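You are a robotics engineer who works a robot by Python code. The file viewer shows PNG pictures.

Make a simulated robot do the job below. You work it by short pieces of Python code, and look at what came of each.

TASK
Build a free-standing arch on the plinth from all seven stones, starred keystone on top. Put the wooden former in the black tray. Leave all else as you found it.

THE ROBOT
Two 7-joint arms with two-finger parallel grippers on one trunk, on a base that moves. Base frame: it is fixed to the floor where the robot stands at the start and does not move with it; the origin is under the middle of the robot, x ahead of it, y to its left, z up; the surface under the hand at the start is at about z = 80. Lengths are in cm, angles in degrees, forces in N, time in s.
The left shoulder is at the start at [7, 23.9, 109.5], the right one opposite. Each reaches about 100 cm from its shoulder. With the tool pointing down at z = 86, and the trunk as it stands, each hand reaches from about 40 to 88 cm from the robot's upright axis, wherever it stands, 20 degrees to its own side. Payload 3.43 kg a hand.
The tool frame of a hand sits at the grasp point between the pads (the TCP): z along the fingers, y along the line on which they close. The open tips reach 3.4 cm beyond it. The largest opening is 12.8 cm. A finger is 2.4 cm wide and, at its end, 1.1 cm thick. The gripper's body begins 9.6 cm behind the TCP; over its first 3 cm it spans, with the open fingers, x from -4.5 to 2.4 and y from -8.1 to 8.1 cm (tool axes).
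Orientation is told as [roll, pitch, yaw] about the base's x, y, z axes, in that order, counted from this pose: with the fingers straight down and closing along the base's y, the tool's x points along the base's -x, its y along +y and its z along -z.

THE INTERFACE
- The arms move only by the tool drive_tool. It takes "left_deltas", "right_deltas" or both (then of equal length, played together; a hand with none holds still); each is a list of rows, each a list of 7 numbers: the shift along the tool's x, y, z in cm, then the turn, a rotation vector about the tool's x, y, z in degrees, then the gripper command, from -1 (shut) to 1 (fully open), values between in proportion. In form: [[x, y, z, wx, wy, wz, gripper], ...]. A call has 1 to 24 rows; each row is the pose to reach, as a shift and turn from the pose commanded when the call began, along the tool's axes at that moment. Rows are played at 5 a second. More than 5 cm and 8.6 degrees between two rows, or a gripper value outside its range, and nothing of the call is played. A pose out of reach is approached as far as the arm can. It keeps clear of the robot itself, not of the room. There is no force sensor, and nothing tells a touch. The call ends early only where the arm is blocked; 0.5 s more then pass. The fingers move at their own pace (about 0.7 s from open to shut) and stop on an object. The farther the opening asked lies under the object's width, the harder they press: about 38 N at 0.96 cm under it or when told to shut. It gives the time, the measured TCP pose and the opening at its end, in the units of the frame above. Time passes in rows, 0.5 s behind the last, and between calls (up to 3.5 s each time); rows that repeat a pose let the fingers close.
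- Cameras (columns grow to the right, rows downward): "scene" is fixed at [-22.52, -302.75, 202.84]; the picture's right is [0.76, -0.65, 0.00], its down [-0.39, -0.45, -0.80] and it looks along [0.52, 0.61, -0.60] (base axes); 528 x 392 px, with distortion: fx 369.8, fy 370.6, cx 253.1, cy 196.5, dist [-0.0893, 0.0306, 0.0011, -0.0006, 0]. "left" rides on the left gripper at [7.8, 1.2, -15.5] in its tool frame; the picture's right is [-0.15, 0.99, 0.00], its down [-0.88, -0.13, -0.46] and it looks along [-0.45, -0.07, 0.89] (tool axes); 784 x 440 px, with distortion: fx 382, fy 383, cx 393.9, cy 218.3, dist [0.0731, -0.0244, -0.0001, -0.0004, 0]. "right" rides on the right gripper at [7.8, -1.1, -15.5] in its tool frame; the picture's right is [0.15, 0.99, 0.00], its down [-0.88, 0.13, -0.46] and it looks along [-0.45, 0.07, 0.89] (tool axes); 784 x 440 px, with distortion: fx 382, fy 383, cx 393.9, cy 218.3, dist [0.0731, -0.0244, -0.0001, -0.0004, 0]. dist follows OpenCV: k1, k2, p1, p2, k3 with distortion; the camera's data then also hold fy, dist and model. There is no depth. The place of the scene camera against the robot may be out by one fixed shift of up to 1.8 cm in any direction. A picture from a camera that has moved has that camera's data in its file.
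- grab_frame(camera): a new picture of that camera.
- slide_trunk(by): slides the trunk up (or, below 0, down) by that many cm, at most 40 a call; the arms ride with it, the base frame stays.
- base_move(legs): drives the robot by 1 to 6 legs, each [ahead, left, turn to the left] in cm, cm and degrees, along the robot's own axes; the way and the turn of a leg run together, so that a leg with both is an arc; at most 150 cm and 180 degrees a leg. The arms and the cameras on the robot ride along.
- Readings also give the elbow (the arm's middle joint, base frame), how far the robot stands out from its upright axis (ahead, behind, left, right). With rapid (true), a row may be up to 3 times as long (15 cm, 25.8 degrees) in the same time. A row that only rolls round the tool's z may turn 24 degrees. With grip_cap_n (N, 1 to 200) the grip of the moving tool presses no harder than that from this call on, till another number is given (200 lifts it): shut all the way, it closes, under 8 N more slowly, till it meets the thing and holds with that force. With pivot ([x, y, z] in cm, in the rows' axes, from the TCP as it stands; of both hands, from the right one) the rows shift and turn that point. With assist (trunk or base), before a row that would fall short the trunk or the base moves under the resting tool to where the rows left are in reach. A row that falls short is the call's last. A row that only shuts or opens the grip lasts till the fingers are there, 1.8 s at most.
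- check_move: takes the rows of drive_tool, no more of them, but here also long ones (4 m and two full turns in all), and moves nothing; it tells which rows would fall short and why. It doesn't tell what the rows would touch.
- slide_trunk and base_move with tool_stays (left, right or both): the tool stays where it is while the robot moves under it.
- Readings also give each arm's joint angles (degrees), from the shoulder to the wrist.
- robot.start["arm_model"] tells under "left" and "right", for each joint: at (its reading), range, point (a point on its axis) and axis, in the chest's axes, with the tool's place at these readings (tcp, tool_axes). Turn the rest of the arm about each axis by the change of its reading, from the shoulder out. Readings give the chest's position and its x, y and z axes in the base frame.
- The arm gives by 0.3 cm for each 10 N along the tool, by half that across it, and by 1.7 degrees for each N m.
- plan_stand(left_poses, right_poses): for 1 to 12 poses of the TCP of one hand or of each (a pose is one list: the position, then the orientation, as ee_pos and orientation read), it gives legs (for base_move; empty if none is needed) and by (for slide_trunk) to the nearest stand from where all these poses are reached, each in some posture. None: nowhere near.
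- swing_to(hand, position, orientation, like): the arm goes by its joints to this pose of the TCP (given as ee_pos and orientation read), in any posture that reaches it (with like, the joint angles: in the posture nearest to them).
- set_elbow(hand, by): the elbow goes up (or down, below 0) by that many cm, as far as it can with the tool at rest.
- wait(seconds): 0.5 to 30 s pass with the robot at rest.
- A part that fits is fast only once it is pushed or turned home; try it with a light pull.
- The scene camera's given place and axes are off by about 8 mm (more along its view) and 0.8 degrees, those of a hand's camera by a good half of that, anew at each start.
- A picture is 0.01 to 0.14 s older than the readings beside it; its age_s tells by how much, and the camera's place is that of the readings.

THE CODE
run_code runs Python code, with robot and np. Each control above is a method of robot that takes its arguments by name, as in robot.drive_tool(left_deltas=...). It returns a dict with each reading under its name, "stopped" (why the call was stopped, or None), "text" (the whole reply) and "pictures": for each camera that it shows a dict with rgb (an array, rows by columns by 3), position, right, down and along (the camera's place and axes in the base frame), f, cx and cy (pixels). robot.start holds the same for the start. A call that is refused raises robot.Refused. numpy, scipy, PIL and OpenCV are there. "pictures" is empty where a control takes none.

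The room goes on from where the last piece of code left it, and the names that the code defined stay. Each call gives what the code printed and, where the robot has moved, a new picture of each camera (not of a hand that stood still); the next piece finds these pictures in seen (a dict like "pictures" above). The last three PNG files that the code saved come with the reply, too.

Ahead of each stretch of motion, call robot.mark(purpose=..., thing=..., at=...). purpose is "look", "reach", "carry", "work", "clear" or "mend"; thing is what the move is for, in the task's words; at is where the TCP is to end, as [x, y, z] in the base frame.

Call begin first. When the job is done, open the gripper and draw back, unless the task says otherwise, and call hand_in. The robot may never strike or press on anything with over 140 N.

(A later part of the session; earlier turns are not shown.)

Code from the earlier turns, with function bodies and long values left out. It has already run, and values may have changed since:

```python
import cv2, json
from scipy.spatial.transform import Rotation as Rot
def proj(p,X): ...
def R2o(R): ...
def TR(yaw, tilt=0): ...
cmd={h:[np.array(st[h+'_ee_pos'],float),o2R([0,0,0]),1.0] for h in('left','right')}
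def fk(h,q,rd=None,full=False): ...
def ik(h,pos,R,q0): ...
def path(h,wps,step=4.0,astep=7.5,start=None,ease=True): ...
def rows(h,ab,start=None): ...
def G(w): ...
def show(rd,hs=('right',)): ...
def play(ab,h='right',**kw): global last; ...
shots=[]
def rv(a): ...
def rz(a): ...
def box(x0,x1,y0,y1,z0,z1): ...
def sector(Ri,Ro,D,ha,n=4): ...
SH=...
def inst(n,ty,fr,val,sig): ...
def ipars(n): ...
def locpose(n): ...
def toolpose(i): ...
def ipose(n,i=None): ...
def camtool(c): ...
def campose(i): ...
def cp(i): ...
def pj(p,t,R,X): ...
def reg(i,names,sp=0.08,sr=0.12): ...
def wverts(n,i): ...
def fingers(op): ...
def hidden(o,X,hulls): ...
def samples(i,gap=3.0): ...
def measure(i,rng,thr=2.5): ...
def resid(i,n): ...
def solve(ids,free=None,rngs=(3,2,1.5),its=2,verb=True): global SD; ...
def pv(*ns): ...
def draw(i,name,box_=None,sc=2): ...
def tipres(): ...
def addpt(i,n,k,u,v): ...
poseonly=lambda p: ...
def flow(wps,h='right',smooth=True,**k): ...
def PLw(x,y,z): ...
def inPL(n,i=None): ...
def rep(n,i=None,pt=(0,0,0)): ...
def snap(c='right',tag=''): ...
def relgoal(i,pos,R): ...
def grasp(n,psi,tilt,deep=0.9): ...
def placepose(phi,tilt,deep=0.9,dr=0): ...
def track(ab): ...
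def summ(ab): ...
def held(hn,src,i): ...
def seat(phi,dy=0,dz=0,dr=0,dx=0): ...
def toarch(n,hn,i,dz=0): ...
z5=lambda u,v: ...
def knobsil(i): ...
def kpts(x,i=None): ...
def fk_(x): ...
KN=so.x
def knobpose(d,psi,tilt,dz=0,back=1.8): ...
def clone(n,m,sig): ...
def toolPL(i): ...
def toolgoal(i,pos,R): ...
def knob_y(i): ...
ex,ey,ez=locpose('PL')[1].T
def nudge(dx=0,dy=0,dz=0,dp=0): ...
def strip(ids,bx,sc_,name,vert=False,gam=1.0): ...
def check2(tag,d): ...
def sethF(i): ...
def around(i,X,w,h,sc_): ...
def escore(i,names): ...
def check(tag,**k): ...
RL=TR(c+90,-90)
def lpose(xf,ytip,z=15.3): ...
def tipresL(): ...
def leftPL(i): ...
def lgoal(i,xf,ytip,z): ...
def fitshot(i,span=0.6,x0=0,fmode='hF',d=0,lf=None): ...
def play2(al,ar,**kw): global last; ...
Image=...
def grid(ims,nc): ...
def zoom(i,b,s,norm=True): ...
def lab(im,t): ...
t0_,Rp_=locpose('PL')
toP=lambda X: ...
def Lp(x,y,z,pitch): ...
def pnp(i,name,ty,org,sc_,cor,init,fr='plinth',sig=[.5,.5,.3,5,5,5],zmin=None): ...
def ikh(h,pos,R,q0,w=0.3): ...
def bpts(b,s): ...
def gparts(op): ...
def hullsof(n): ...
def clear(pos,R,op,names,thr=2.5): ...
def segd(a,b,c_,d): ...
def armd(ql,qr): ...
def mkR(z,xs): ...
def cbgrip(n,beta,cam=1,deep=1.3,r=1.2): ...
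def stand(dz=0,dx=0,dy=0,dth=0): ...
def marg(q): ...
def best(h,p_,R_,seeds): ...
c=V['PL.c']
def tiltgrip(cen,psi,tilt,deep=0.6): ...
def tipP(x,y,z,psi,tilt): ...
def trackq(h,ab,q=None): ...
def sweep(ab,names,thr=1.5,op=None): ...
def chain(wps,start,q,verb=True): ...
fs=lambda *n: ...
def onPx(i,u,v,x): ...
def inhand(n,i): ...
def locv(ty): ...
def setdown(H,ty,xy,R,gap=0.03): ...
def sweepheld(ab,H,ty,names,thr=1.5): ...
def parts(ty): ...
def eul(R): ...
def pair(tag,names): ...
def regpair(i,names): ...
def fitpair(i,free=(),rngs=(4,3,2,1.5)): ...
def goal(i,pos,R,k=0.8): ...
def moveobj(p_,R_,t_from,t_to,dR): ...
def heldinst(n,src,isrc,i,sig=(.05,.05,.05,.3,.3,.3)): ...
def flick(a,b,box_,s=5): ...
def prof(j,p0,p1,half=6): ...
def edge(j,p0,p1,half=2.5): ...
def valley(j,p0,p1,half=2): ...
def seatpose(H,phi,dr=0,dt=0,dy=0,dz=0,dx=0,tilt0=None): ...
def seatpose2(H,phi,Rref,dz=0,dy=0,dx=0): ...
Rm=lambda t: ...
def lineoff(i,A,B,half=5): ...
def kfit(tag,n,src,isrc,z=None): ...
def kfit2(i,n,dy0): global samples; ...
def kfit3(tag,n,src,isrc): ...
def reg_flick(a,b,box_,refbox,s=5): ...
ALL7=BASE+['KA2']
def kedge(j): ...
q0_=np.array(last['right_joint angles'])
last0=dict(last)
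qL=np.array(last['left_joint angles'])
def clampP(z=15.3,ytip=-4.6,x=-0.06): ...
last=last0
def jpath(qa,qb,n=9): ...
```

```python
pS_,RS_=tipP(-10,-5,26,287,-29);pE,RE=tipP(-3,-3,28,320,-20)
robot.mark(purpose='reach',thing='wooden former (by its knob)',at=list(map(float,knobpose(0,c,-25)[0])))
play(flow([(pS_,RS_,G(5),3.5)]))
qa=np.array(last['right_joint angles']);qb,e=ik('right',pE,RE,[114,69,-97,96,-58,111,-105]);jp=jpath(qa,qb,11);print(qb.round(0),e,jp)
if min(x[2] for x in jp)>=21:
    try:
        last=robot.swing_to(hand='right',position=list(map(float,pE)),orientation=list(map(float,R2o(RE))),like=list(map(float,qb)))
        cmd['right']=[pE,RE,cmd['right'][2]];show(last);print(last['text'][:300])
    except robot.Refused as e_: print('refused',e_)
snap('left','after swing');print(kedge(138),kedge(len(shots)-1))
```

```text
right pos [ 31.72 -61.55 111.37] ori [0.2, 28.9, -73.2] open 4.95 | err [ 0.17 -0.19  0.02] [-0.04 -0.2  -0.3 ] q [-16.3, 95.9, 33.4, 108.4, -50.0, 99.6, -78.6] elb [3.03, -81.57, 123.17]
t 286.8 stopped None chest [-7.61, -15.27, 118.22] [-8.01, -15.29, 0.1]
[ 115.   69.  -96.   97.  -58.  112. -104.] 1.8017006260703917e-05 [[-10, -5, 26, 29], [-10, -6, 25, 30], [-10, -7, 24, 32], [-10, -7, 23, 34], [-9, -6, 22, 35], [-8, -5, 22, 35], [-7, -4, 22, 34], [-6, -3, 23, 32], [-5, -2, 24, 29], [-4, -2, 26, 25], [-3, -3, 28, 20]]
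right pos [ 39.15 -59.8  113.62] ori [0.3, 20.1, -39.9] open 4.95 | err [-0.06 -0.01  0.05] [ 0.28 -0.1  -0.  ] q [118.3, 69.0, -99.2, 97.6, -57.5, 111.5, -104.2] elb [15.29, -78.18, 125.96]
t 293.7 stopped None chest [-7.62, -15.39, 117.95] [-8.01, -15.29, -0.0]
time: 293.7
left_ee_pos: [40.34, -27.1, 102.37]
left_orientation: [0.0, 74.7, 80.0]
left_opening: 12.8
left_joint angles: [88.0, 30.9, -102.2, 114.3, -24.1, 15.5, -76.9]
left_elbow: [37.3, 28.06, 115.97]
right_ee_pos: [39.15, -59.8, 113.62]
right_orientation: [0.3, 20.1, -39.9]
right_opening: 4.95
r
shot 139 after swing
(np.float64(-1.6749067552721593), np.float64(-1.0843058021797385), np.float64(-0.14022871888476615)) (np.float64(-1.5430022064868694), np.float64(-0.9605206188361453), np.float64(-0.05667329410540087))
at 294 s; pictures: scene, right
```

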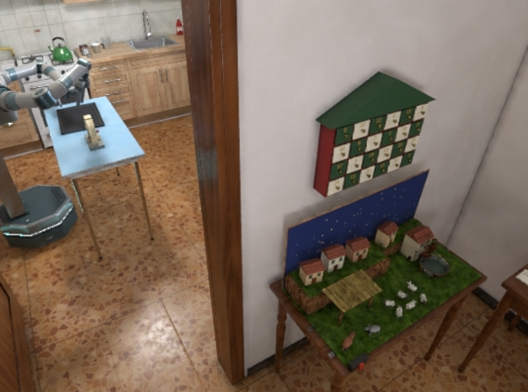

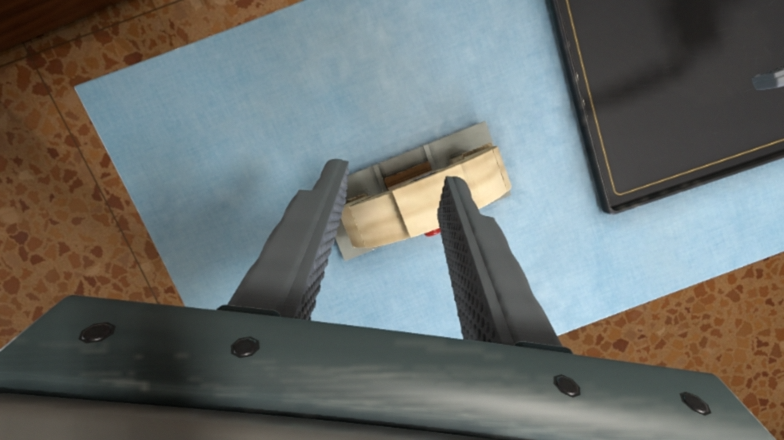

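```python
RLc=rv(ex*6)@RL;print(RLc[:,2]@Rp_)
def clampP(ytip=-4.6,x=-0.07,zc=15.4):
    d=RLc[:,2];tip=PLw(x,0,zc)+d*(-ytip/np.cos(np.radians(6)));return tip-d*3.4,RLc
print(clear(*clampP(),4.3,ALL7,2))
pk_,Rk_=knobpose(0,c,-25);ppre=pk_-Rk_[:,2]*5
ar=flow([(*tipP(6.5,-1,23,340,-20),G(4.5)),(*tipP(9,0,15,348,-23),G(4.5)),(ppre,Rk_,G(4.2),2.5)])
pl,Rl=clampP(11.5,-0.3);al=flow([(pl,Rl,G(7.6),2.0)],h='left')
sweep(ar,ALL7,2.5);sweep(al,ALL7,3);print(len(ar),len(al))
n_=max(len(al),len(ar));al=al+[al[-1]]*(n_-len(al));ar=ar+[ar[-1]]*(n_-len(ar))
txt=robot.check_move(right_deltas=rows('right',ar),left_deltas=rows('left',al))['text'];print(txt);summ(ar)
if 'every row' in txt:
    robot.mark(purpose='reach',thing='wooden former (by its knob)',at=list(map(float,ppre)))
    play2(al,ar);snap('right','pre knob');snap('left','pre clamp');i=len(shots)-2
    Image.fromarray(zoom(i,(210,0,630,230),3.5)).save('g1.png');Image.fromarray(zoom(i+1,(270,60,520,345),4)).save('g2.png')
```

```text
[-0.   -0.99 -0.1 ]
{'fing/B1d': 1.12, 'fing/B2d': 1.99, 'fing/F3': 0.63, 'fing/C1d': 0.05, 'fing/C2d': -0.01, 'fing/KA2': -0.03, 'body/B1d': 0.93, 'body/C1d': 1.17}
clearances {'fing/A1': (2.3, 9), 'fing/A2': (2.27, 9), 'fing/F3': (1.63, 10), 'fing/B1d': (2.45, 10), 'fing/B2d': (2.49, 10), 'fing/C1d': (2.49, 10), 'fing/C2d': (2.43, 10)}
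clearances {}
11 10
every row is in reach
n 11 end q [  96.   53. -104.   80.  -70.  102. -143.] maxerr 0.0 elbow end [ 27. -71. 120.] lowest [ 27. -71. 120.]
left pos [ 44.26 -41.98  99.17] ori [-0.1, 83.6, 80.0] open 7.63 | err [ 0.14 -0.07 -0.17] [ 0.39 -0.08  0.22] q [72.5, 11.4, -91.0, 91.9, -25.9, 18.6, -83.4] elb [39.84, 14.07, 105.32]
right pos [ 48.68 -57.69  94.24] ori [0.1, 24.8, -10.0] open 4.16 | err [-0.05  0.16  0.09] [ 0.05 -0.21  0.08] q [99.4, 53.0, -108.9, 81.9, -67.9, 99.3, -143.0] elb [26.83, -71.44, 121.6]
t 296.4 stopped None chest [-7.39, -15.26, 118.06] [-8.01, -15.29, 0.1]
shot 140 pre knob
shot 141 pre clamp
at 296 s; pictures: scene, right, left, g1.png, g2.png
```

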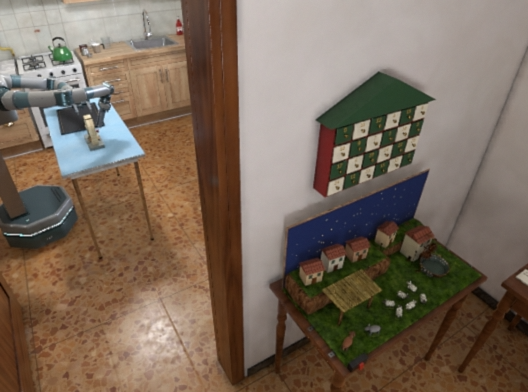

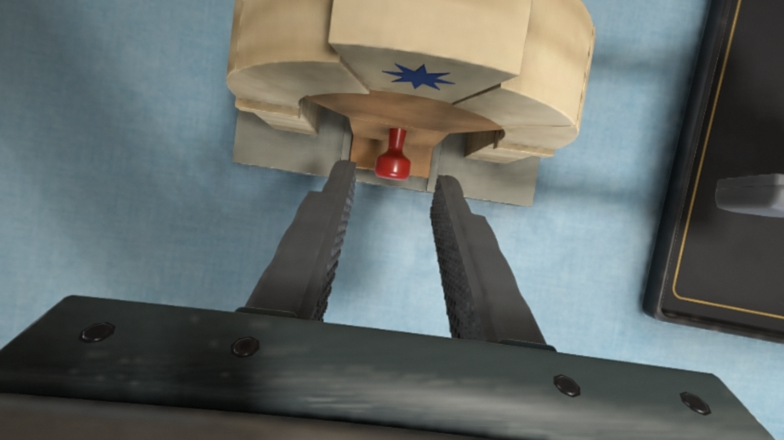

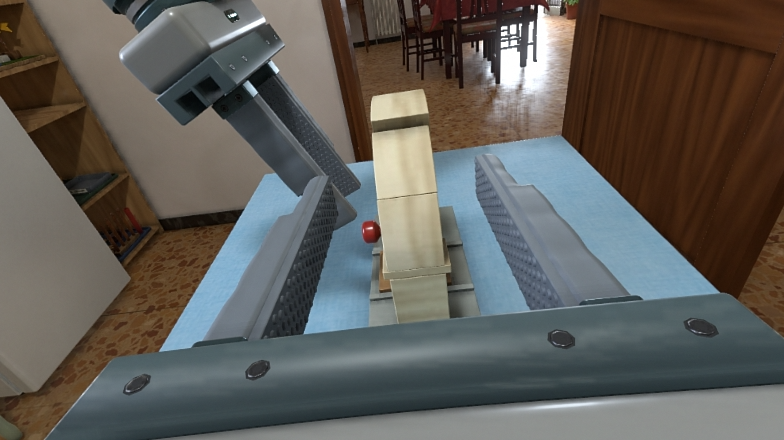

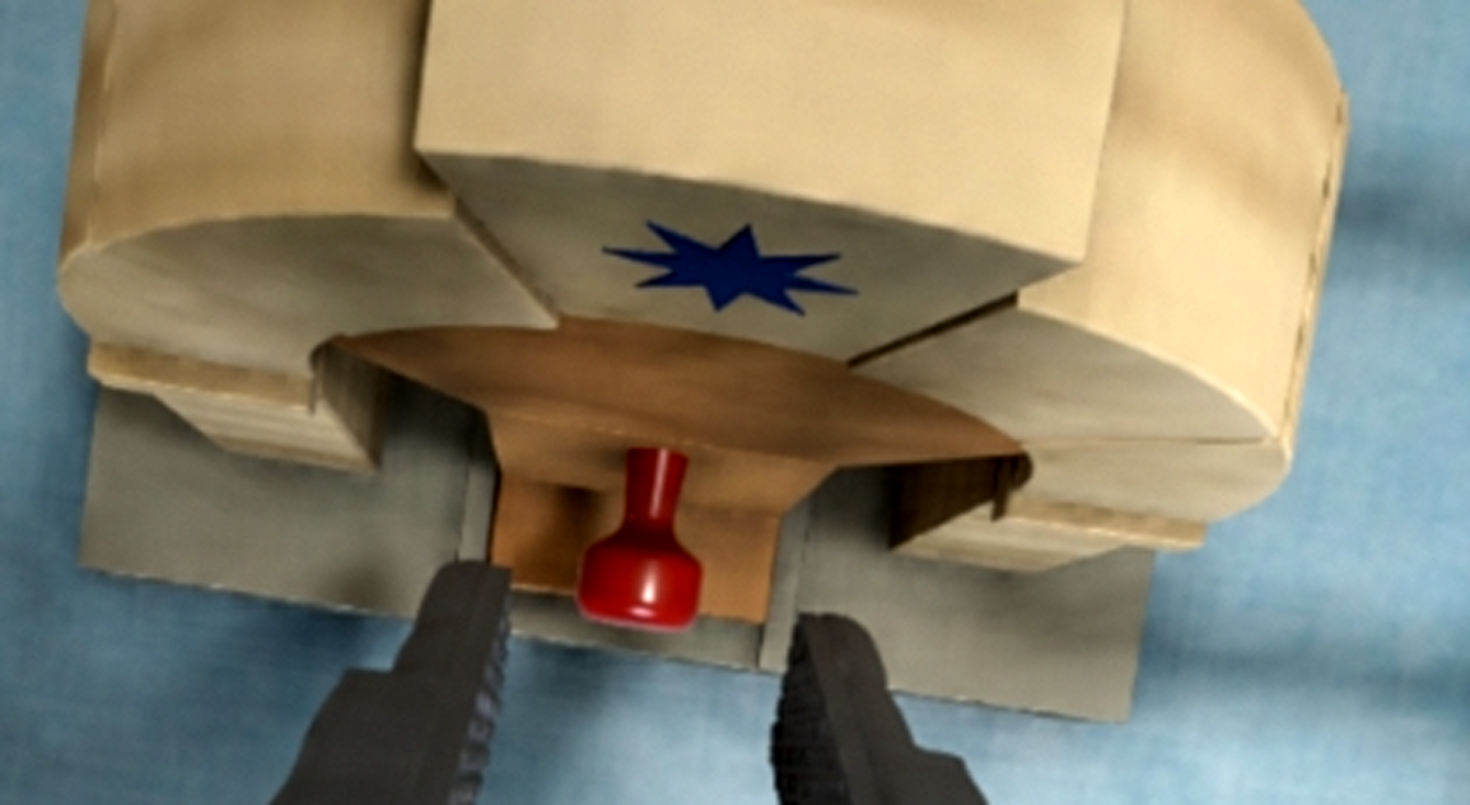

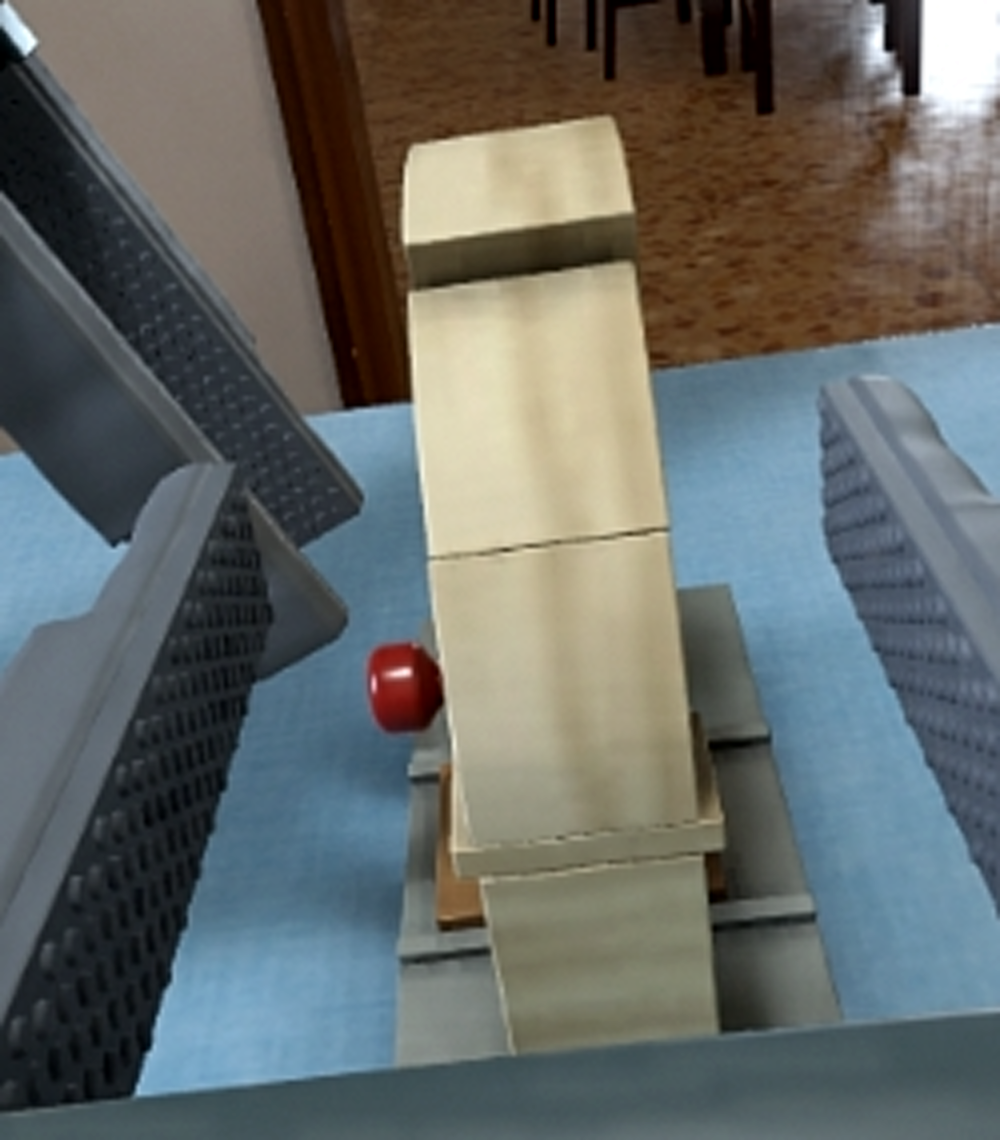

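```python
def regboth(i,names):
    reg(i,names,0.2,0.25);reg(i+1,names,0.25,0.3)
    for a_,b_ in((i,i+1),(i+1,i)):
        ty='rf%.2f'%shots[a_]['open'];SH[ty]=[];inst('RF%d'%a_,ty,'world',[*shots[a_]['tp'],*eul(shots[a_]['tR'])],[0]*6);shots[b_]['inst'].append('RF%d'%a_)
def fitboth(i,free,rngs=(3,2,1.5)):
    solve([i,i+1],free=fs('s%d'%i,'s%d'%(i+1)),rngs=(6,4,2),verb=False);solve([i,i+1],free=fs('s%d'%i,'s%d'%(i+1),*free),rngs=rngs);pv(*free)
    for j in(i,i+1):
        tp,tR=toolpose(j);Rref=RLc if j==i+1 else TR(c,-25)
        print(shots[j]['cam'],'TCP',toP(tp),'true-cmd',(tp-shots[j]['cmd'][0])@Rp_,'rot vs ideal',np.degrees(Rot.from_matrix(tR@Rref.T).as_rotvec())@Rp_)
for n in('C1d','C2d','KA2','B1d','B2d'): clone(n,n,[.08,.08,.08,.6,.3,.5])
regboth(140,ALL7);fitboth(140,['C1d','C2d','KA2','B1d','B2d','F3']);draw(140,'g1.png',(210,0,630,230),3);draw(141,'g2.png',(330,70,500,335),4)
print(KN)
```

```text
median res 0.247 45 params

C1d [ -0.06   4.17  13.7  -33.96   0.15  -0.52] sd [0.01 0.02 0.02 0.27 0.13 0.12] 
C2d [ 0.06 -4.17 13.8  34.97  0.23  0.62] sd [0.02 0.02 0.06 0.31 0.16 0.16] 
KA2 [-0.14  0.02 15.08 -0.26  0.18  0.17] sd [0.01 0.02 0.02 0.18 0.09 0.1 ] 
B1d [ -0.03   6.83  10.24 -71.01  -0.2   -0.16] sd [0.01 0.02 0.02 0.28 0.15 0.19] 
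B2d [-0.06 -6.77 10.23 72.29  0.04 -0.15] sd [0.02 0.03 0.07 0.31 0.23 0.33] 
F3 [0.03 0.   0.   0.   0.   0.  ] sd [0.01 0.01 0.   0.   0.   0.11] 
right TCP [ 7.07  0.13 11.86] true-cmd [0.03 0.12 0.08] rot vs ideal [0.2  0.05 0.13]
left TCP [-0.12 14.8  16.7 ] true-cmd [ 0.18 -0.09 -0.27] rot vs ideal [0.51 0.11 0.18]
[0.01 5.61 1.   4.74 3.6 ]
at 296 s; pictures: g1.png, g2.png
```

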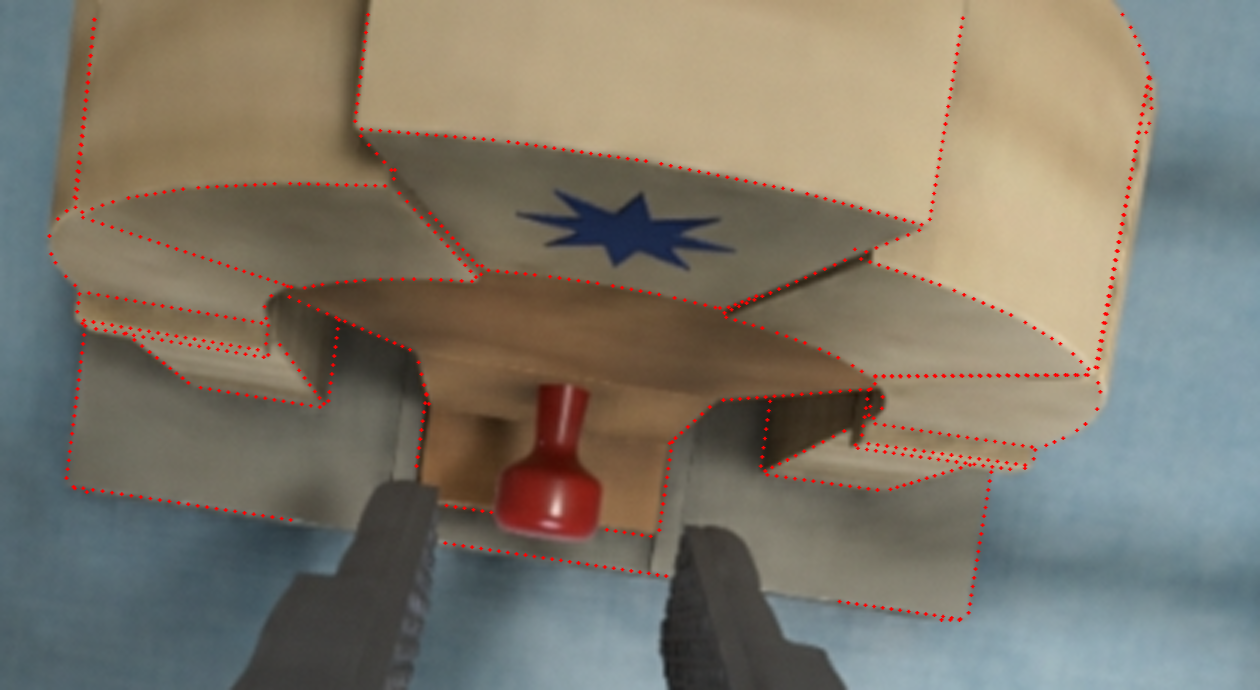

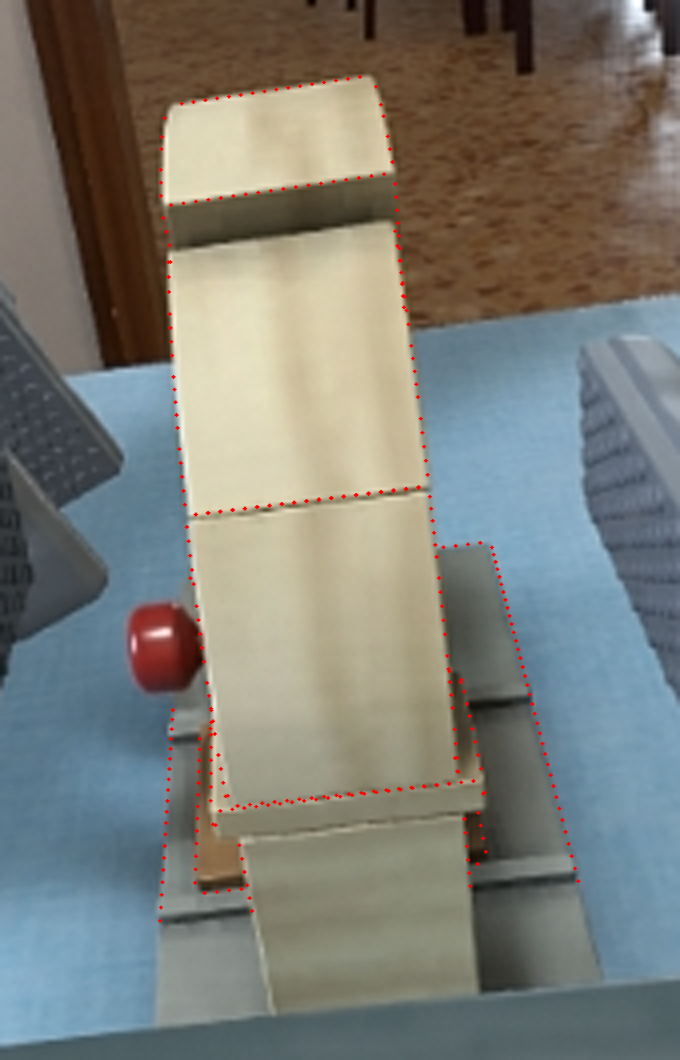

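```python
pl,Rl=goal(141,*clampP(-4.6,-0.06),0.9);pr,Rr=goal(140,*knobpose(0.03,c,-25),0.8)
plm=pl+(cmd['left'][0]-pl)*0.7;plm=plm-ex*((plm-pl)@ex)
al=flow([(plm,Rl,G(6.6),2.4),(pl,Rl,G(6.0),1.6)],h='left');ar=flow([(pr,Rr,G(3.2),0.8)])
n_=max(len(al),len(ar));al=al+[al[-1]]*(n_-len(al));ar=ar+[ar[-1]]*(n_-len(ar))
txt=robot.check_move(right_deltas=rows('right',ar),left_deltas=rows('left',al))['text'];print(txt,n_)
if 'every row' in txt:
    robot.mark(purpose='reach',thing='top stones (to steady them) and the knob of the wooden former',at=list(map(float,pl)))
    play2(al,ar);snap('right','at knob');snap('left','around crown');i=len(shots)-2
    regboth(i,ALL7);fitboth(i,['C1d','C2d','KA2']);knob_y(i);toolPL(i);draw(i,'g1.png',(130,0,784,260),2);draw(i+1,'g2.png',(250,110,570,350),4)
```

```text
every row is in reach 13
left pos [ 41.76 -57.96  97.85] ori [-1.9, 84.4, 77.6] open 5.95 | err [ 0.38 -0.26 -0.04] [ 0.04 -0.1  -0.23] q [69.5, -9.6, -90.2, 72.2, -28.6, 17.9, -83.5] elb [38.09, -1.94, 103.19]
right pos [ 46.66 -57.56  89.8 ] ori [0.0, 25.3, -10.0] open 3.14 | err [0.02 0.01 0.24] [0.21 0.31 0.23] q [96.9, 54.5, -111.2, 85.6, -69.1, 94.5, -141.9] elb [26.27, -72.32, 119.93]
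t 299.4 stopped None chest [-7.46, -15.38, 117.94] [-8.01, -15.29, 0.1]
shot 142 at knob
shot 143 around crown
median res 0.193 30 params

C1d [ -0.08   4.08  13.81 -34.25   0.58  -0.53] sd [0.03 0.02 0.03 0.21 0.17 0.15] 
C2d [ 0.03 -4.16 13.79 34.87  0.12  0.17] sd [0.02 0.02 0.03 0.2  0.14 0.15] 
KA2 [-0.16  0.02 15.06 -0.23  0.22  0.1 ] sd [0.02 0.01 0.01 0.24 0.11 0.12] 
right TCP [ 5.01 -0.05  7.24] true-cmd [0.07 0.03 0.05] rot vs ideal [-0.21  0.28  0.1 ]
left TCP [ 0.2  -1.1  15.29] true-cmd [ 0.42  0.04 -0.23] rot vs ideal [-0.17 -0.07 -0.31]
Traceback (most recent call last):
  File "code159", line 9, in <module>
    regboth(i,ALL7);fitboth(i,['C1d','C2d','KA2']);knob_y(i);toolPL(i);draw(i,'g1.png',(130,0,784,260),2);draw(i+1,'g2.png',(250,110,570,350),4)
                                                   ~~~~~~^^^
  File "code61", line 7, in knob_y
    th=(np.median(f[80:170])+0)/2;k=np.nonzero(f>th)[0];o.append((ys[k[0]],ys[k[-1]]))
                                                                     ~^^^
IndexError: index 0 is out of bounds for axis 0 with size 0
at 299 s; pictures: scene, right, left
```

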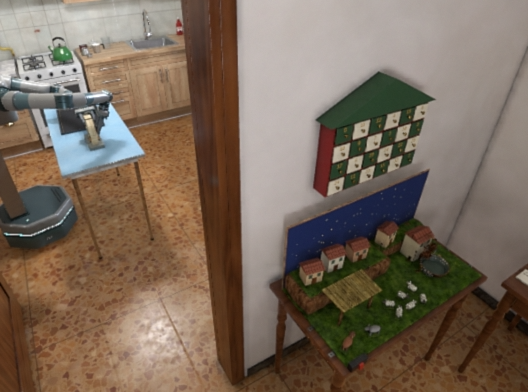

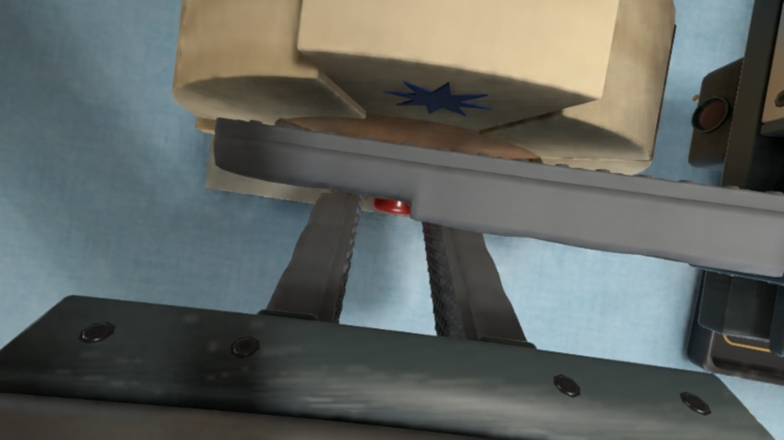

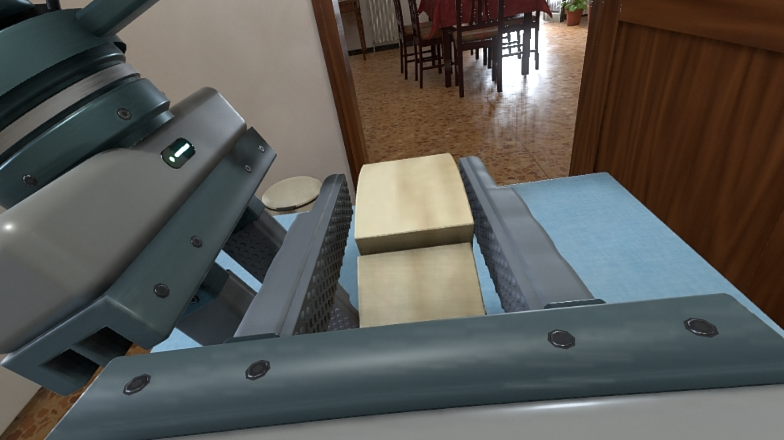

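```python
i=142;toolPL(i)
def overlay(j,segs,box_,s):
    im=cv2.resize(shots[j]['p']['rgb'][box_[1]:box_[3],box_[0]:box_[2]],None,fx=s,fy=s,interpolation=cv2.INTER_CUBIC)
    for A,B,col in segs:
        U=(proj(cp(j),np.array([A+(B-A)*t for t in np.linspace(0,1,30)]))-box_[:2]+.5)*s-.5
        for u in U: cv2.circle(im,tuple((u*8).round().astype(int).tolist()),10,col,-1,cv2.LINE_AA,3)
    return im
def padsegs(j):
    tp,tR=toolpose(j);o=shots[j]['open']/2;f=lambda *x:tp+tR@np.array(x)
    return [(f(1.15,s*o,3.37),f(1.15,s*o,-8),(255,0,0)) for s in(-1,1)]+[(f(1.15,s*o,3.37),f(-1.15,s*o,3.37),(255,0,0)) for s in(-1,1)]+[(f(-1.15,s*o,3.37),f(-1.15,s*o,-8),(0,255,0)) for s in(-1,1)]
Image.fromarray(overlay(143,padsegs(143),(250,130,570,350),4)).save('g1.png');Image.fromarray(overlay(142,padsegs(143),(170,40,720,240),3)).save('g2.png');draw(143,'g3.png',(300,130,540,340),4)
```

```text
grip point in plinth [ 4.24 -0.06  5.61] rot err [-0.21  0.28  0.1 ]
at 299 s; pictures: g1.png, g2.png, g3.png
```

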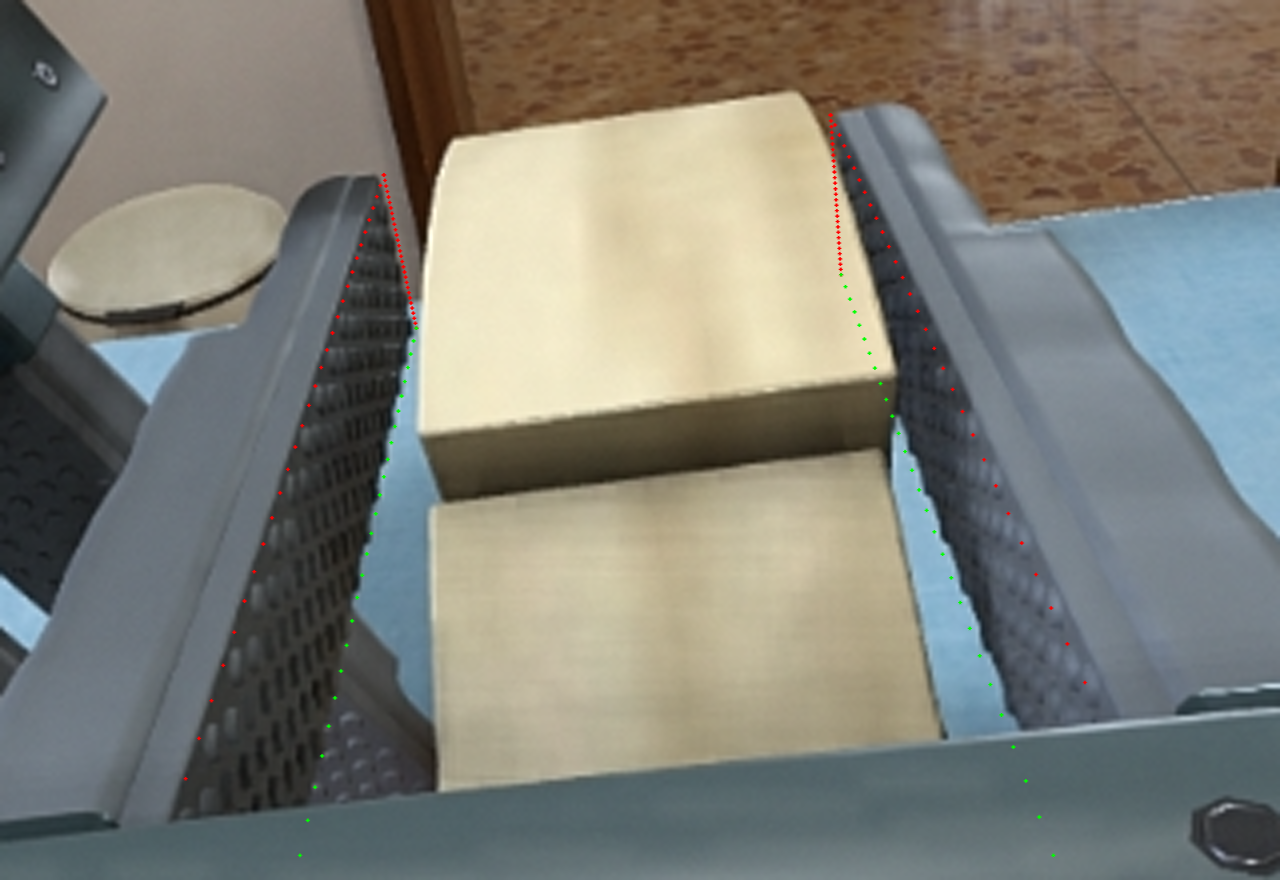

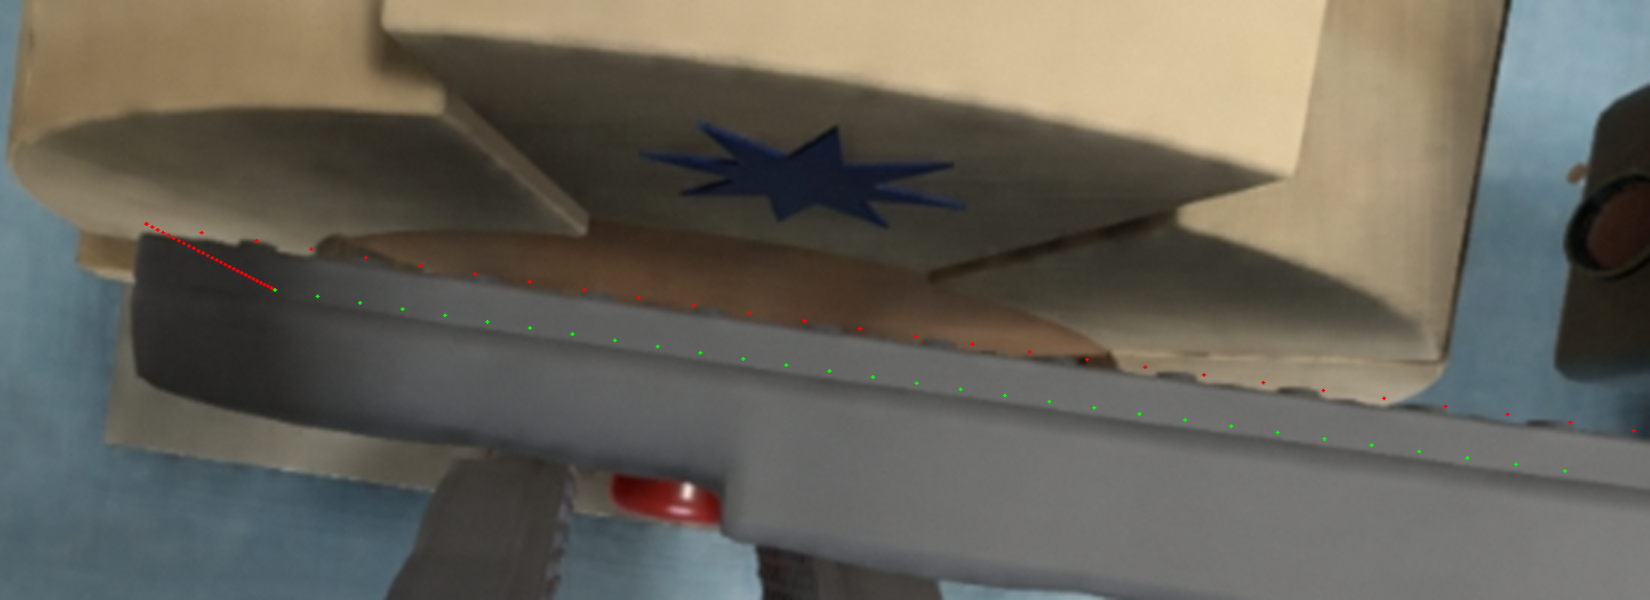

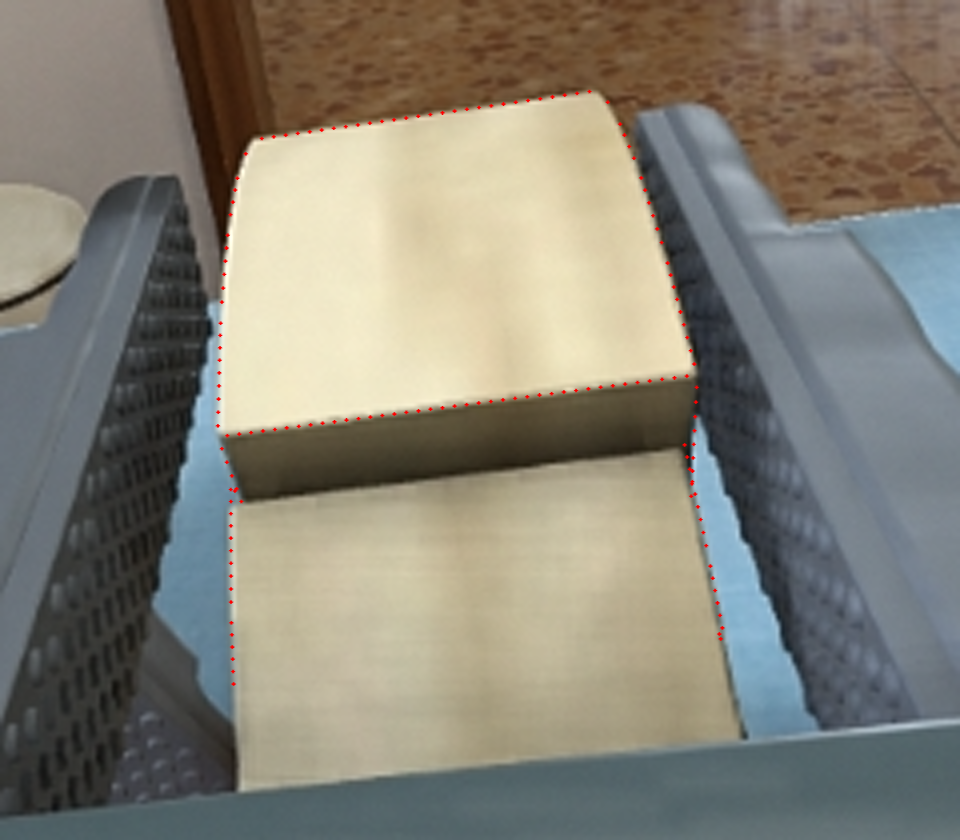

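```python
p0,R0c,_=cmd['left'];p1=p0-0.25*ex;R1=rv(0.3*ez)@R0c
q0c,Q0,g0=cmd['right'];q1c=q0c+0.06*ey
play2([(p1,R1,G(5.4)),(p1,R1,G(4.8)),(p1,R1,G(4.8))],[(q1c,Q0,G(2.8))]*3)
snap('right','narrow');snap('left','narrow');i=len(shots)-2
regboth(i,ALL7);fitboth(i,['KA2']);toolPL(i)
try: knob_y(i)
except Exception: print('knob hidden')
Image.fromarray(overlay(i+1,padsegs(i+1),(250,130,570,350),4)).save('g1.png');Image.fromarray(overlay(i,padsegs(i+1),(170,40,720,240),3)).save('g2.png')
```

```text
left pos [ 41.39 -57.78  97.73] ori [-1.4, 84.3, 78.8] open 4.76 | err [ 0.26 -0.12 -0.16] [ 0.15 -0.07  0.18] q [69.8, -9.2, -90.8, 73.4, -28.6, 16.3, -82.9] elb [37.87, -1.48, 103.54]
right pos [ 46.49 -57.57  89.63] ori [-0.3, 24.9, -10.1] open 2.78 | err [-0.16 -0.06  0.07] [-0.12 -0.04  0.25] q [96.9, 54.6, -111.3, 86.1, -69.5, 94.1, -141.5] elb [26.28, -72.09, 119.83]
t 300.0 stopped None chest [-7.47, -15.37, 117.94] [-8.01, -15.29, -0.0]
shot 144 narrow
shot 145 narrow
median res 0.198 18 params

KA2 [-0.12  0.01 15.05 -0.53 -0.    0.03] sd [0.01 0.01 0.01 0.18 0.18 0.08] 
right TCP [ 4.93 -0.02  7.13] true-cmd [-0.01  0.01 -0.06] rot vs ideal [-0.39 -0.08  0.08]
left TCP [-0.1  -1.08 15.34] true-cmd [ 0.37  0.06 -0.18] rot vs ideal [-0.37  0.01  0.12]
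grip point in plinth [ 4.17 -0.03  5.49] rot err [-0.39 -0.08  0.08]
knob edges in tool y [-1.05  1.09 -1.05  1.08 -1.04  1.08] mid 0.018
at 300 s; pictures: scene, right, left, g1.png, g2.png
```

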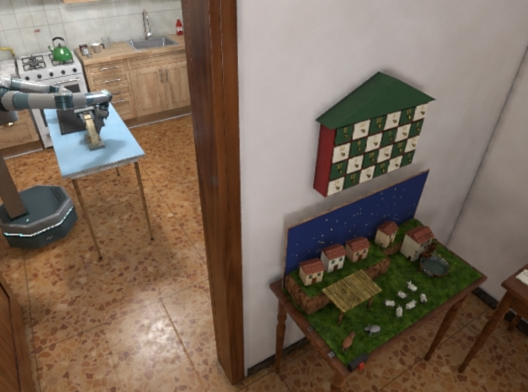

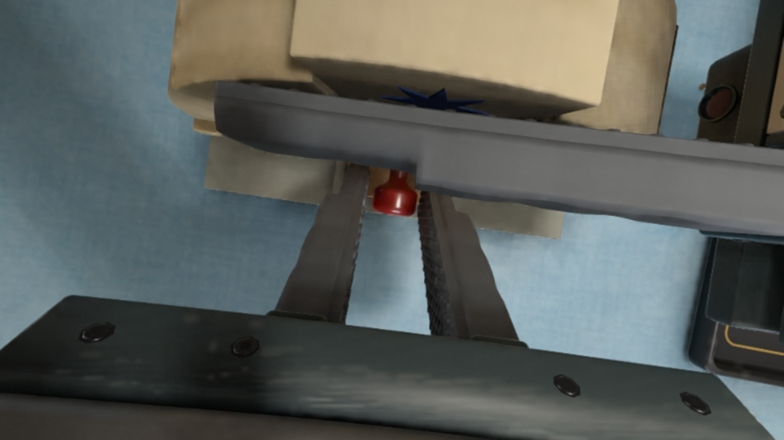

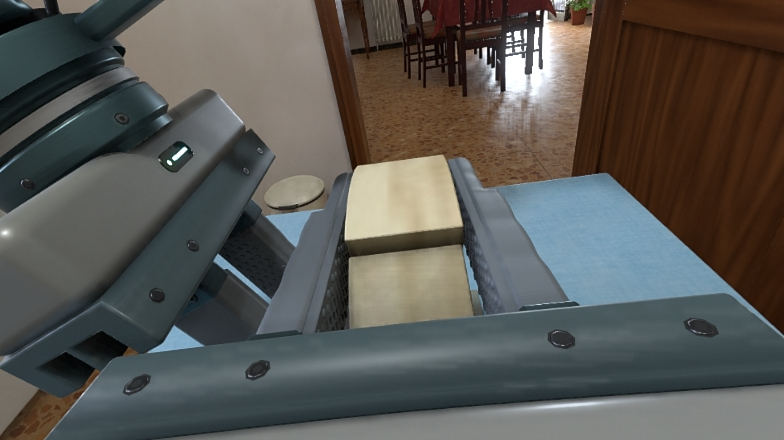

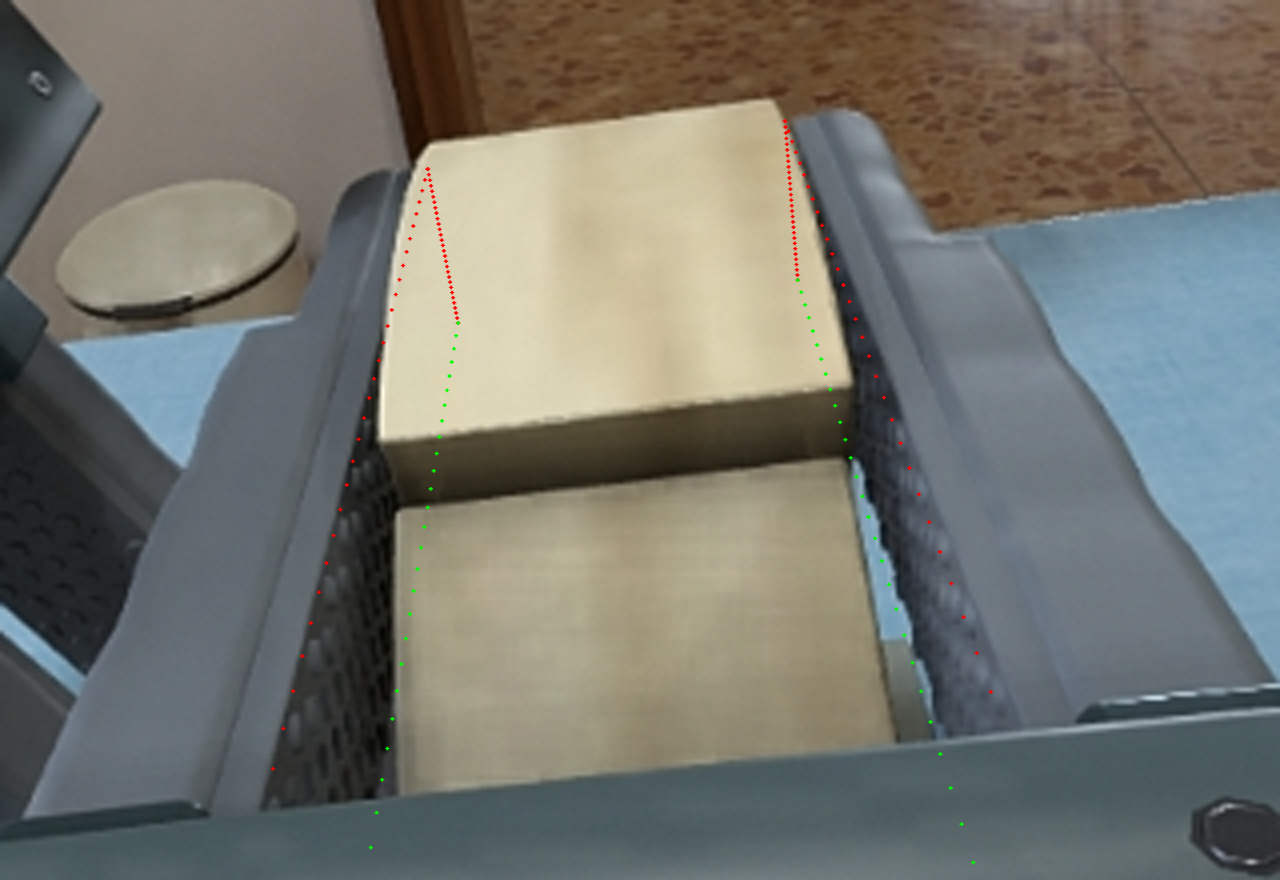

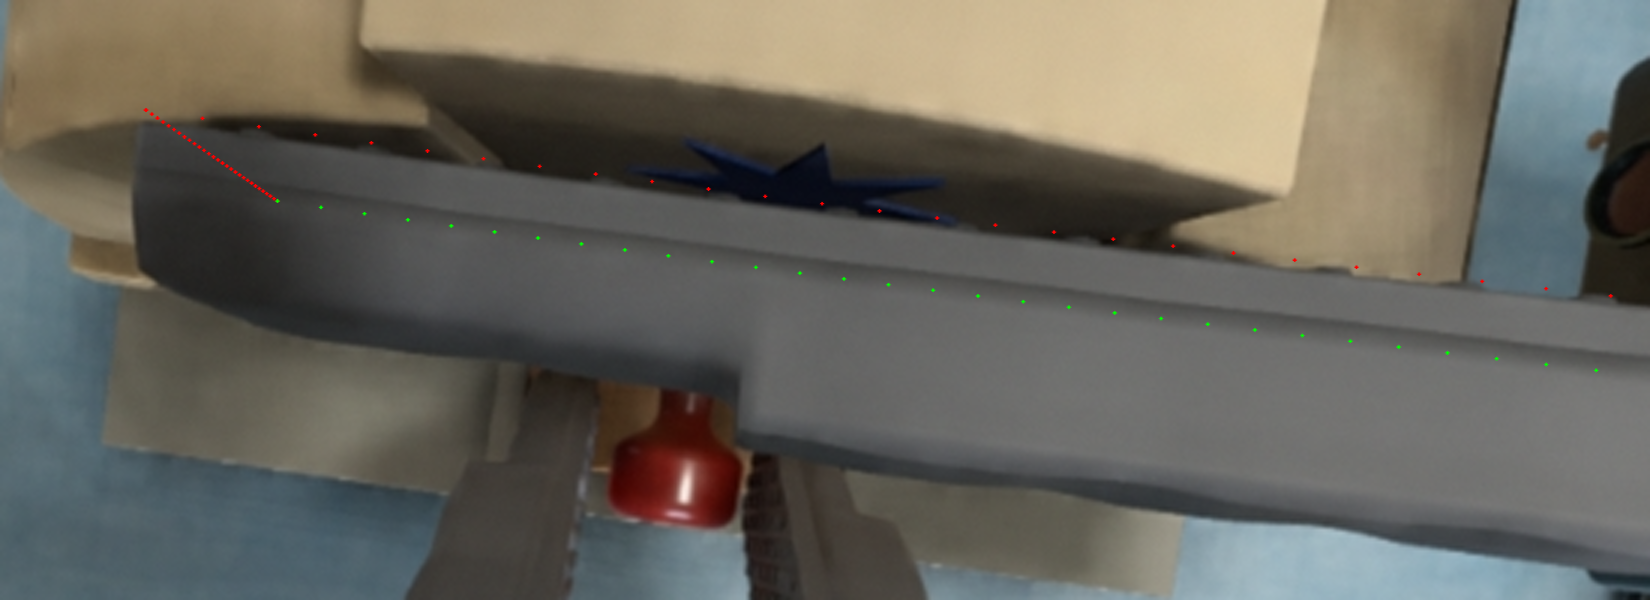

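```python
p0,R0c,_=cmd['left']
robot.mark(purpose='work',thing='top stones: steady them',at=list(map(float,p0)))
play([(p0,R0c,-1),(p0,R0c,-1)],h='left',grip_cap_n=12)
snap('right','clamped');snap('left','clamped');i=len(shots)-2
for n in('C1d','C2d','KA2'): clone(n,n,[.1,.08,.08,.6,.4,.6])
regboth(i,ALL7);fitboth(i,['KA2','C1d','C2d'])
Image.fromarray(flick(144,i,(150,0,720,250),1.6)).save('g1.png');Image.fromarray(flick(145,i+1,(290,130,540,340),3)).save('g2.png')
```

```text
left pos [ 41.4  -57.77  97.78] ori [-0.8, 84.3, 79.3] open 4.21 | err [ 0.27 -0.11 -0.11] [ 0.16 -0.01  0.08] q [69.9, -9.2, -90.9, 73.5, -28.6, 16.3, -82.7] elb [38.38, -1.37, 103.36]
t 301.0 stopped None chest [-7.45, -15.37, 117.94] [-8.01, -15.3, 0.1]
shot 146 clamped
shot 147 clamped
median res 0.188 30 params

KA2 [-0.03  0.04 15.04 -0.6   0.08  0.33] sd [0.02 0.01 0.01 0.26 0.25 0.11] 
C1d [ -0.06   4.11  13.77 -33.95   0.54  -0.1 ] sd [0.03 0.05 0.05 0.54 0.37 0.39] 
C2d [ 0.03 -4.17 13.8  35.05 -0.1   0.35] sd [0.02 0.04 0.07 0.55 0.32 0.3 ] 
right TCP [ 4.98 -0.02  7.07] true-cmd [ 0.04  0.01 -0.11] rot vs ideal [-0.46  0.19  0.07]
left TCP [-0.01 -0.99 15.39] true-cmd [ 0.45  0.15 -0.13] rot vs ideal [-0.09  0.13  0.19]
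at 301 s; pictures: scene, left, g1.png, g2.png
```

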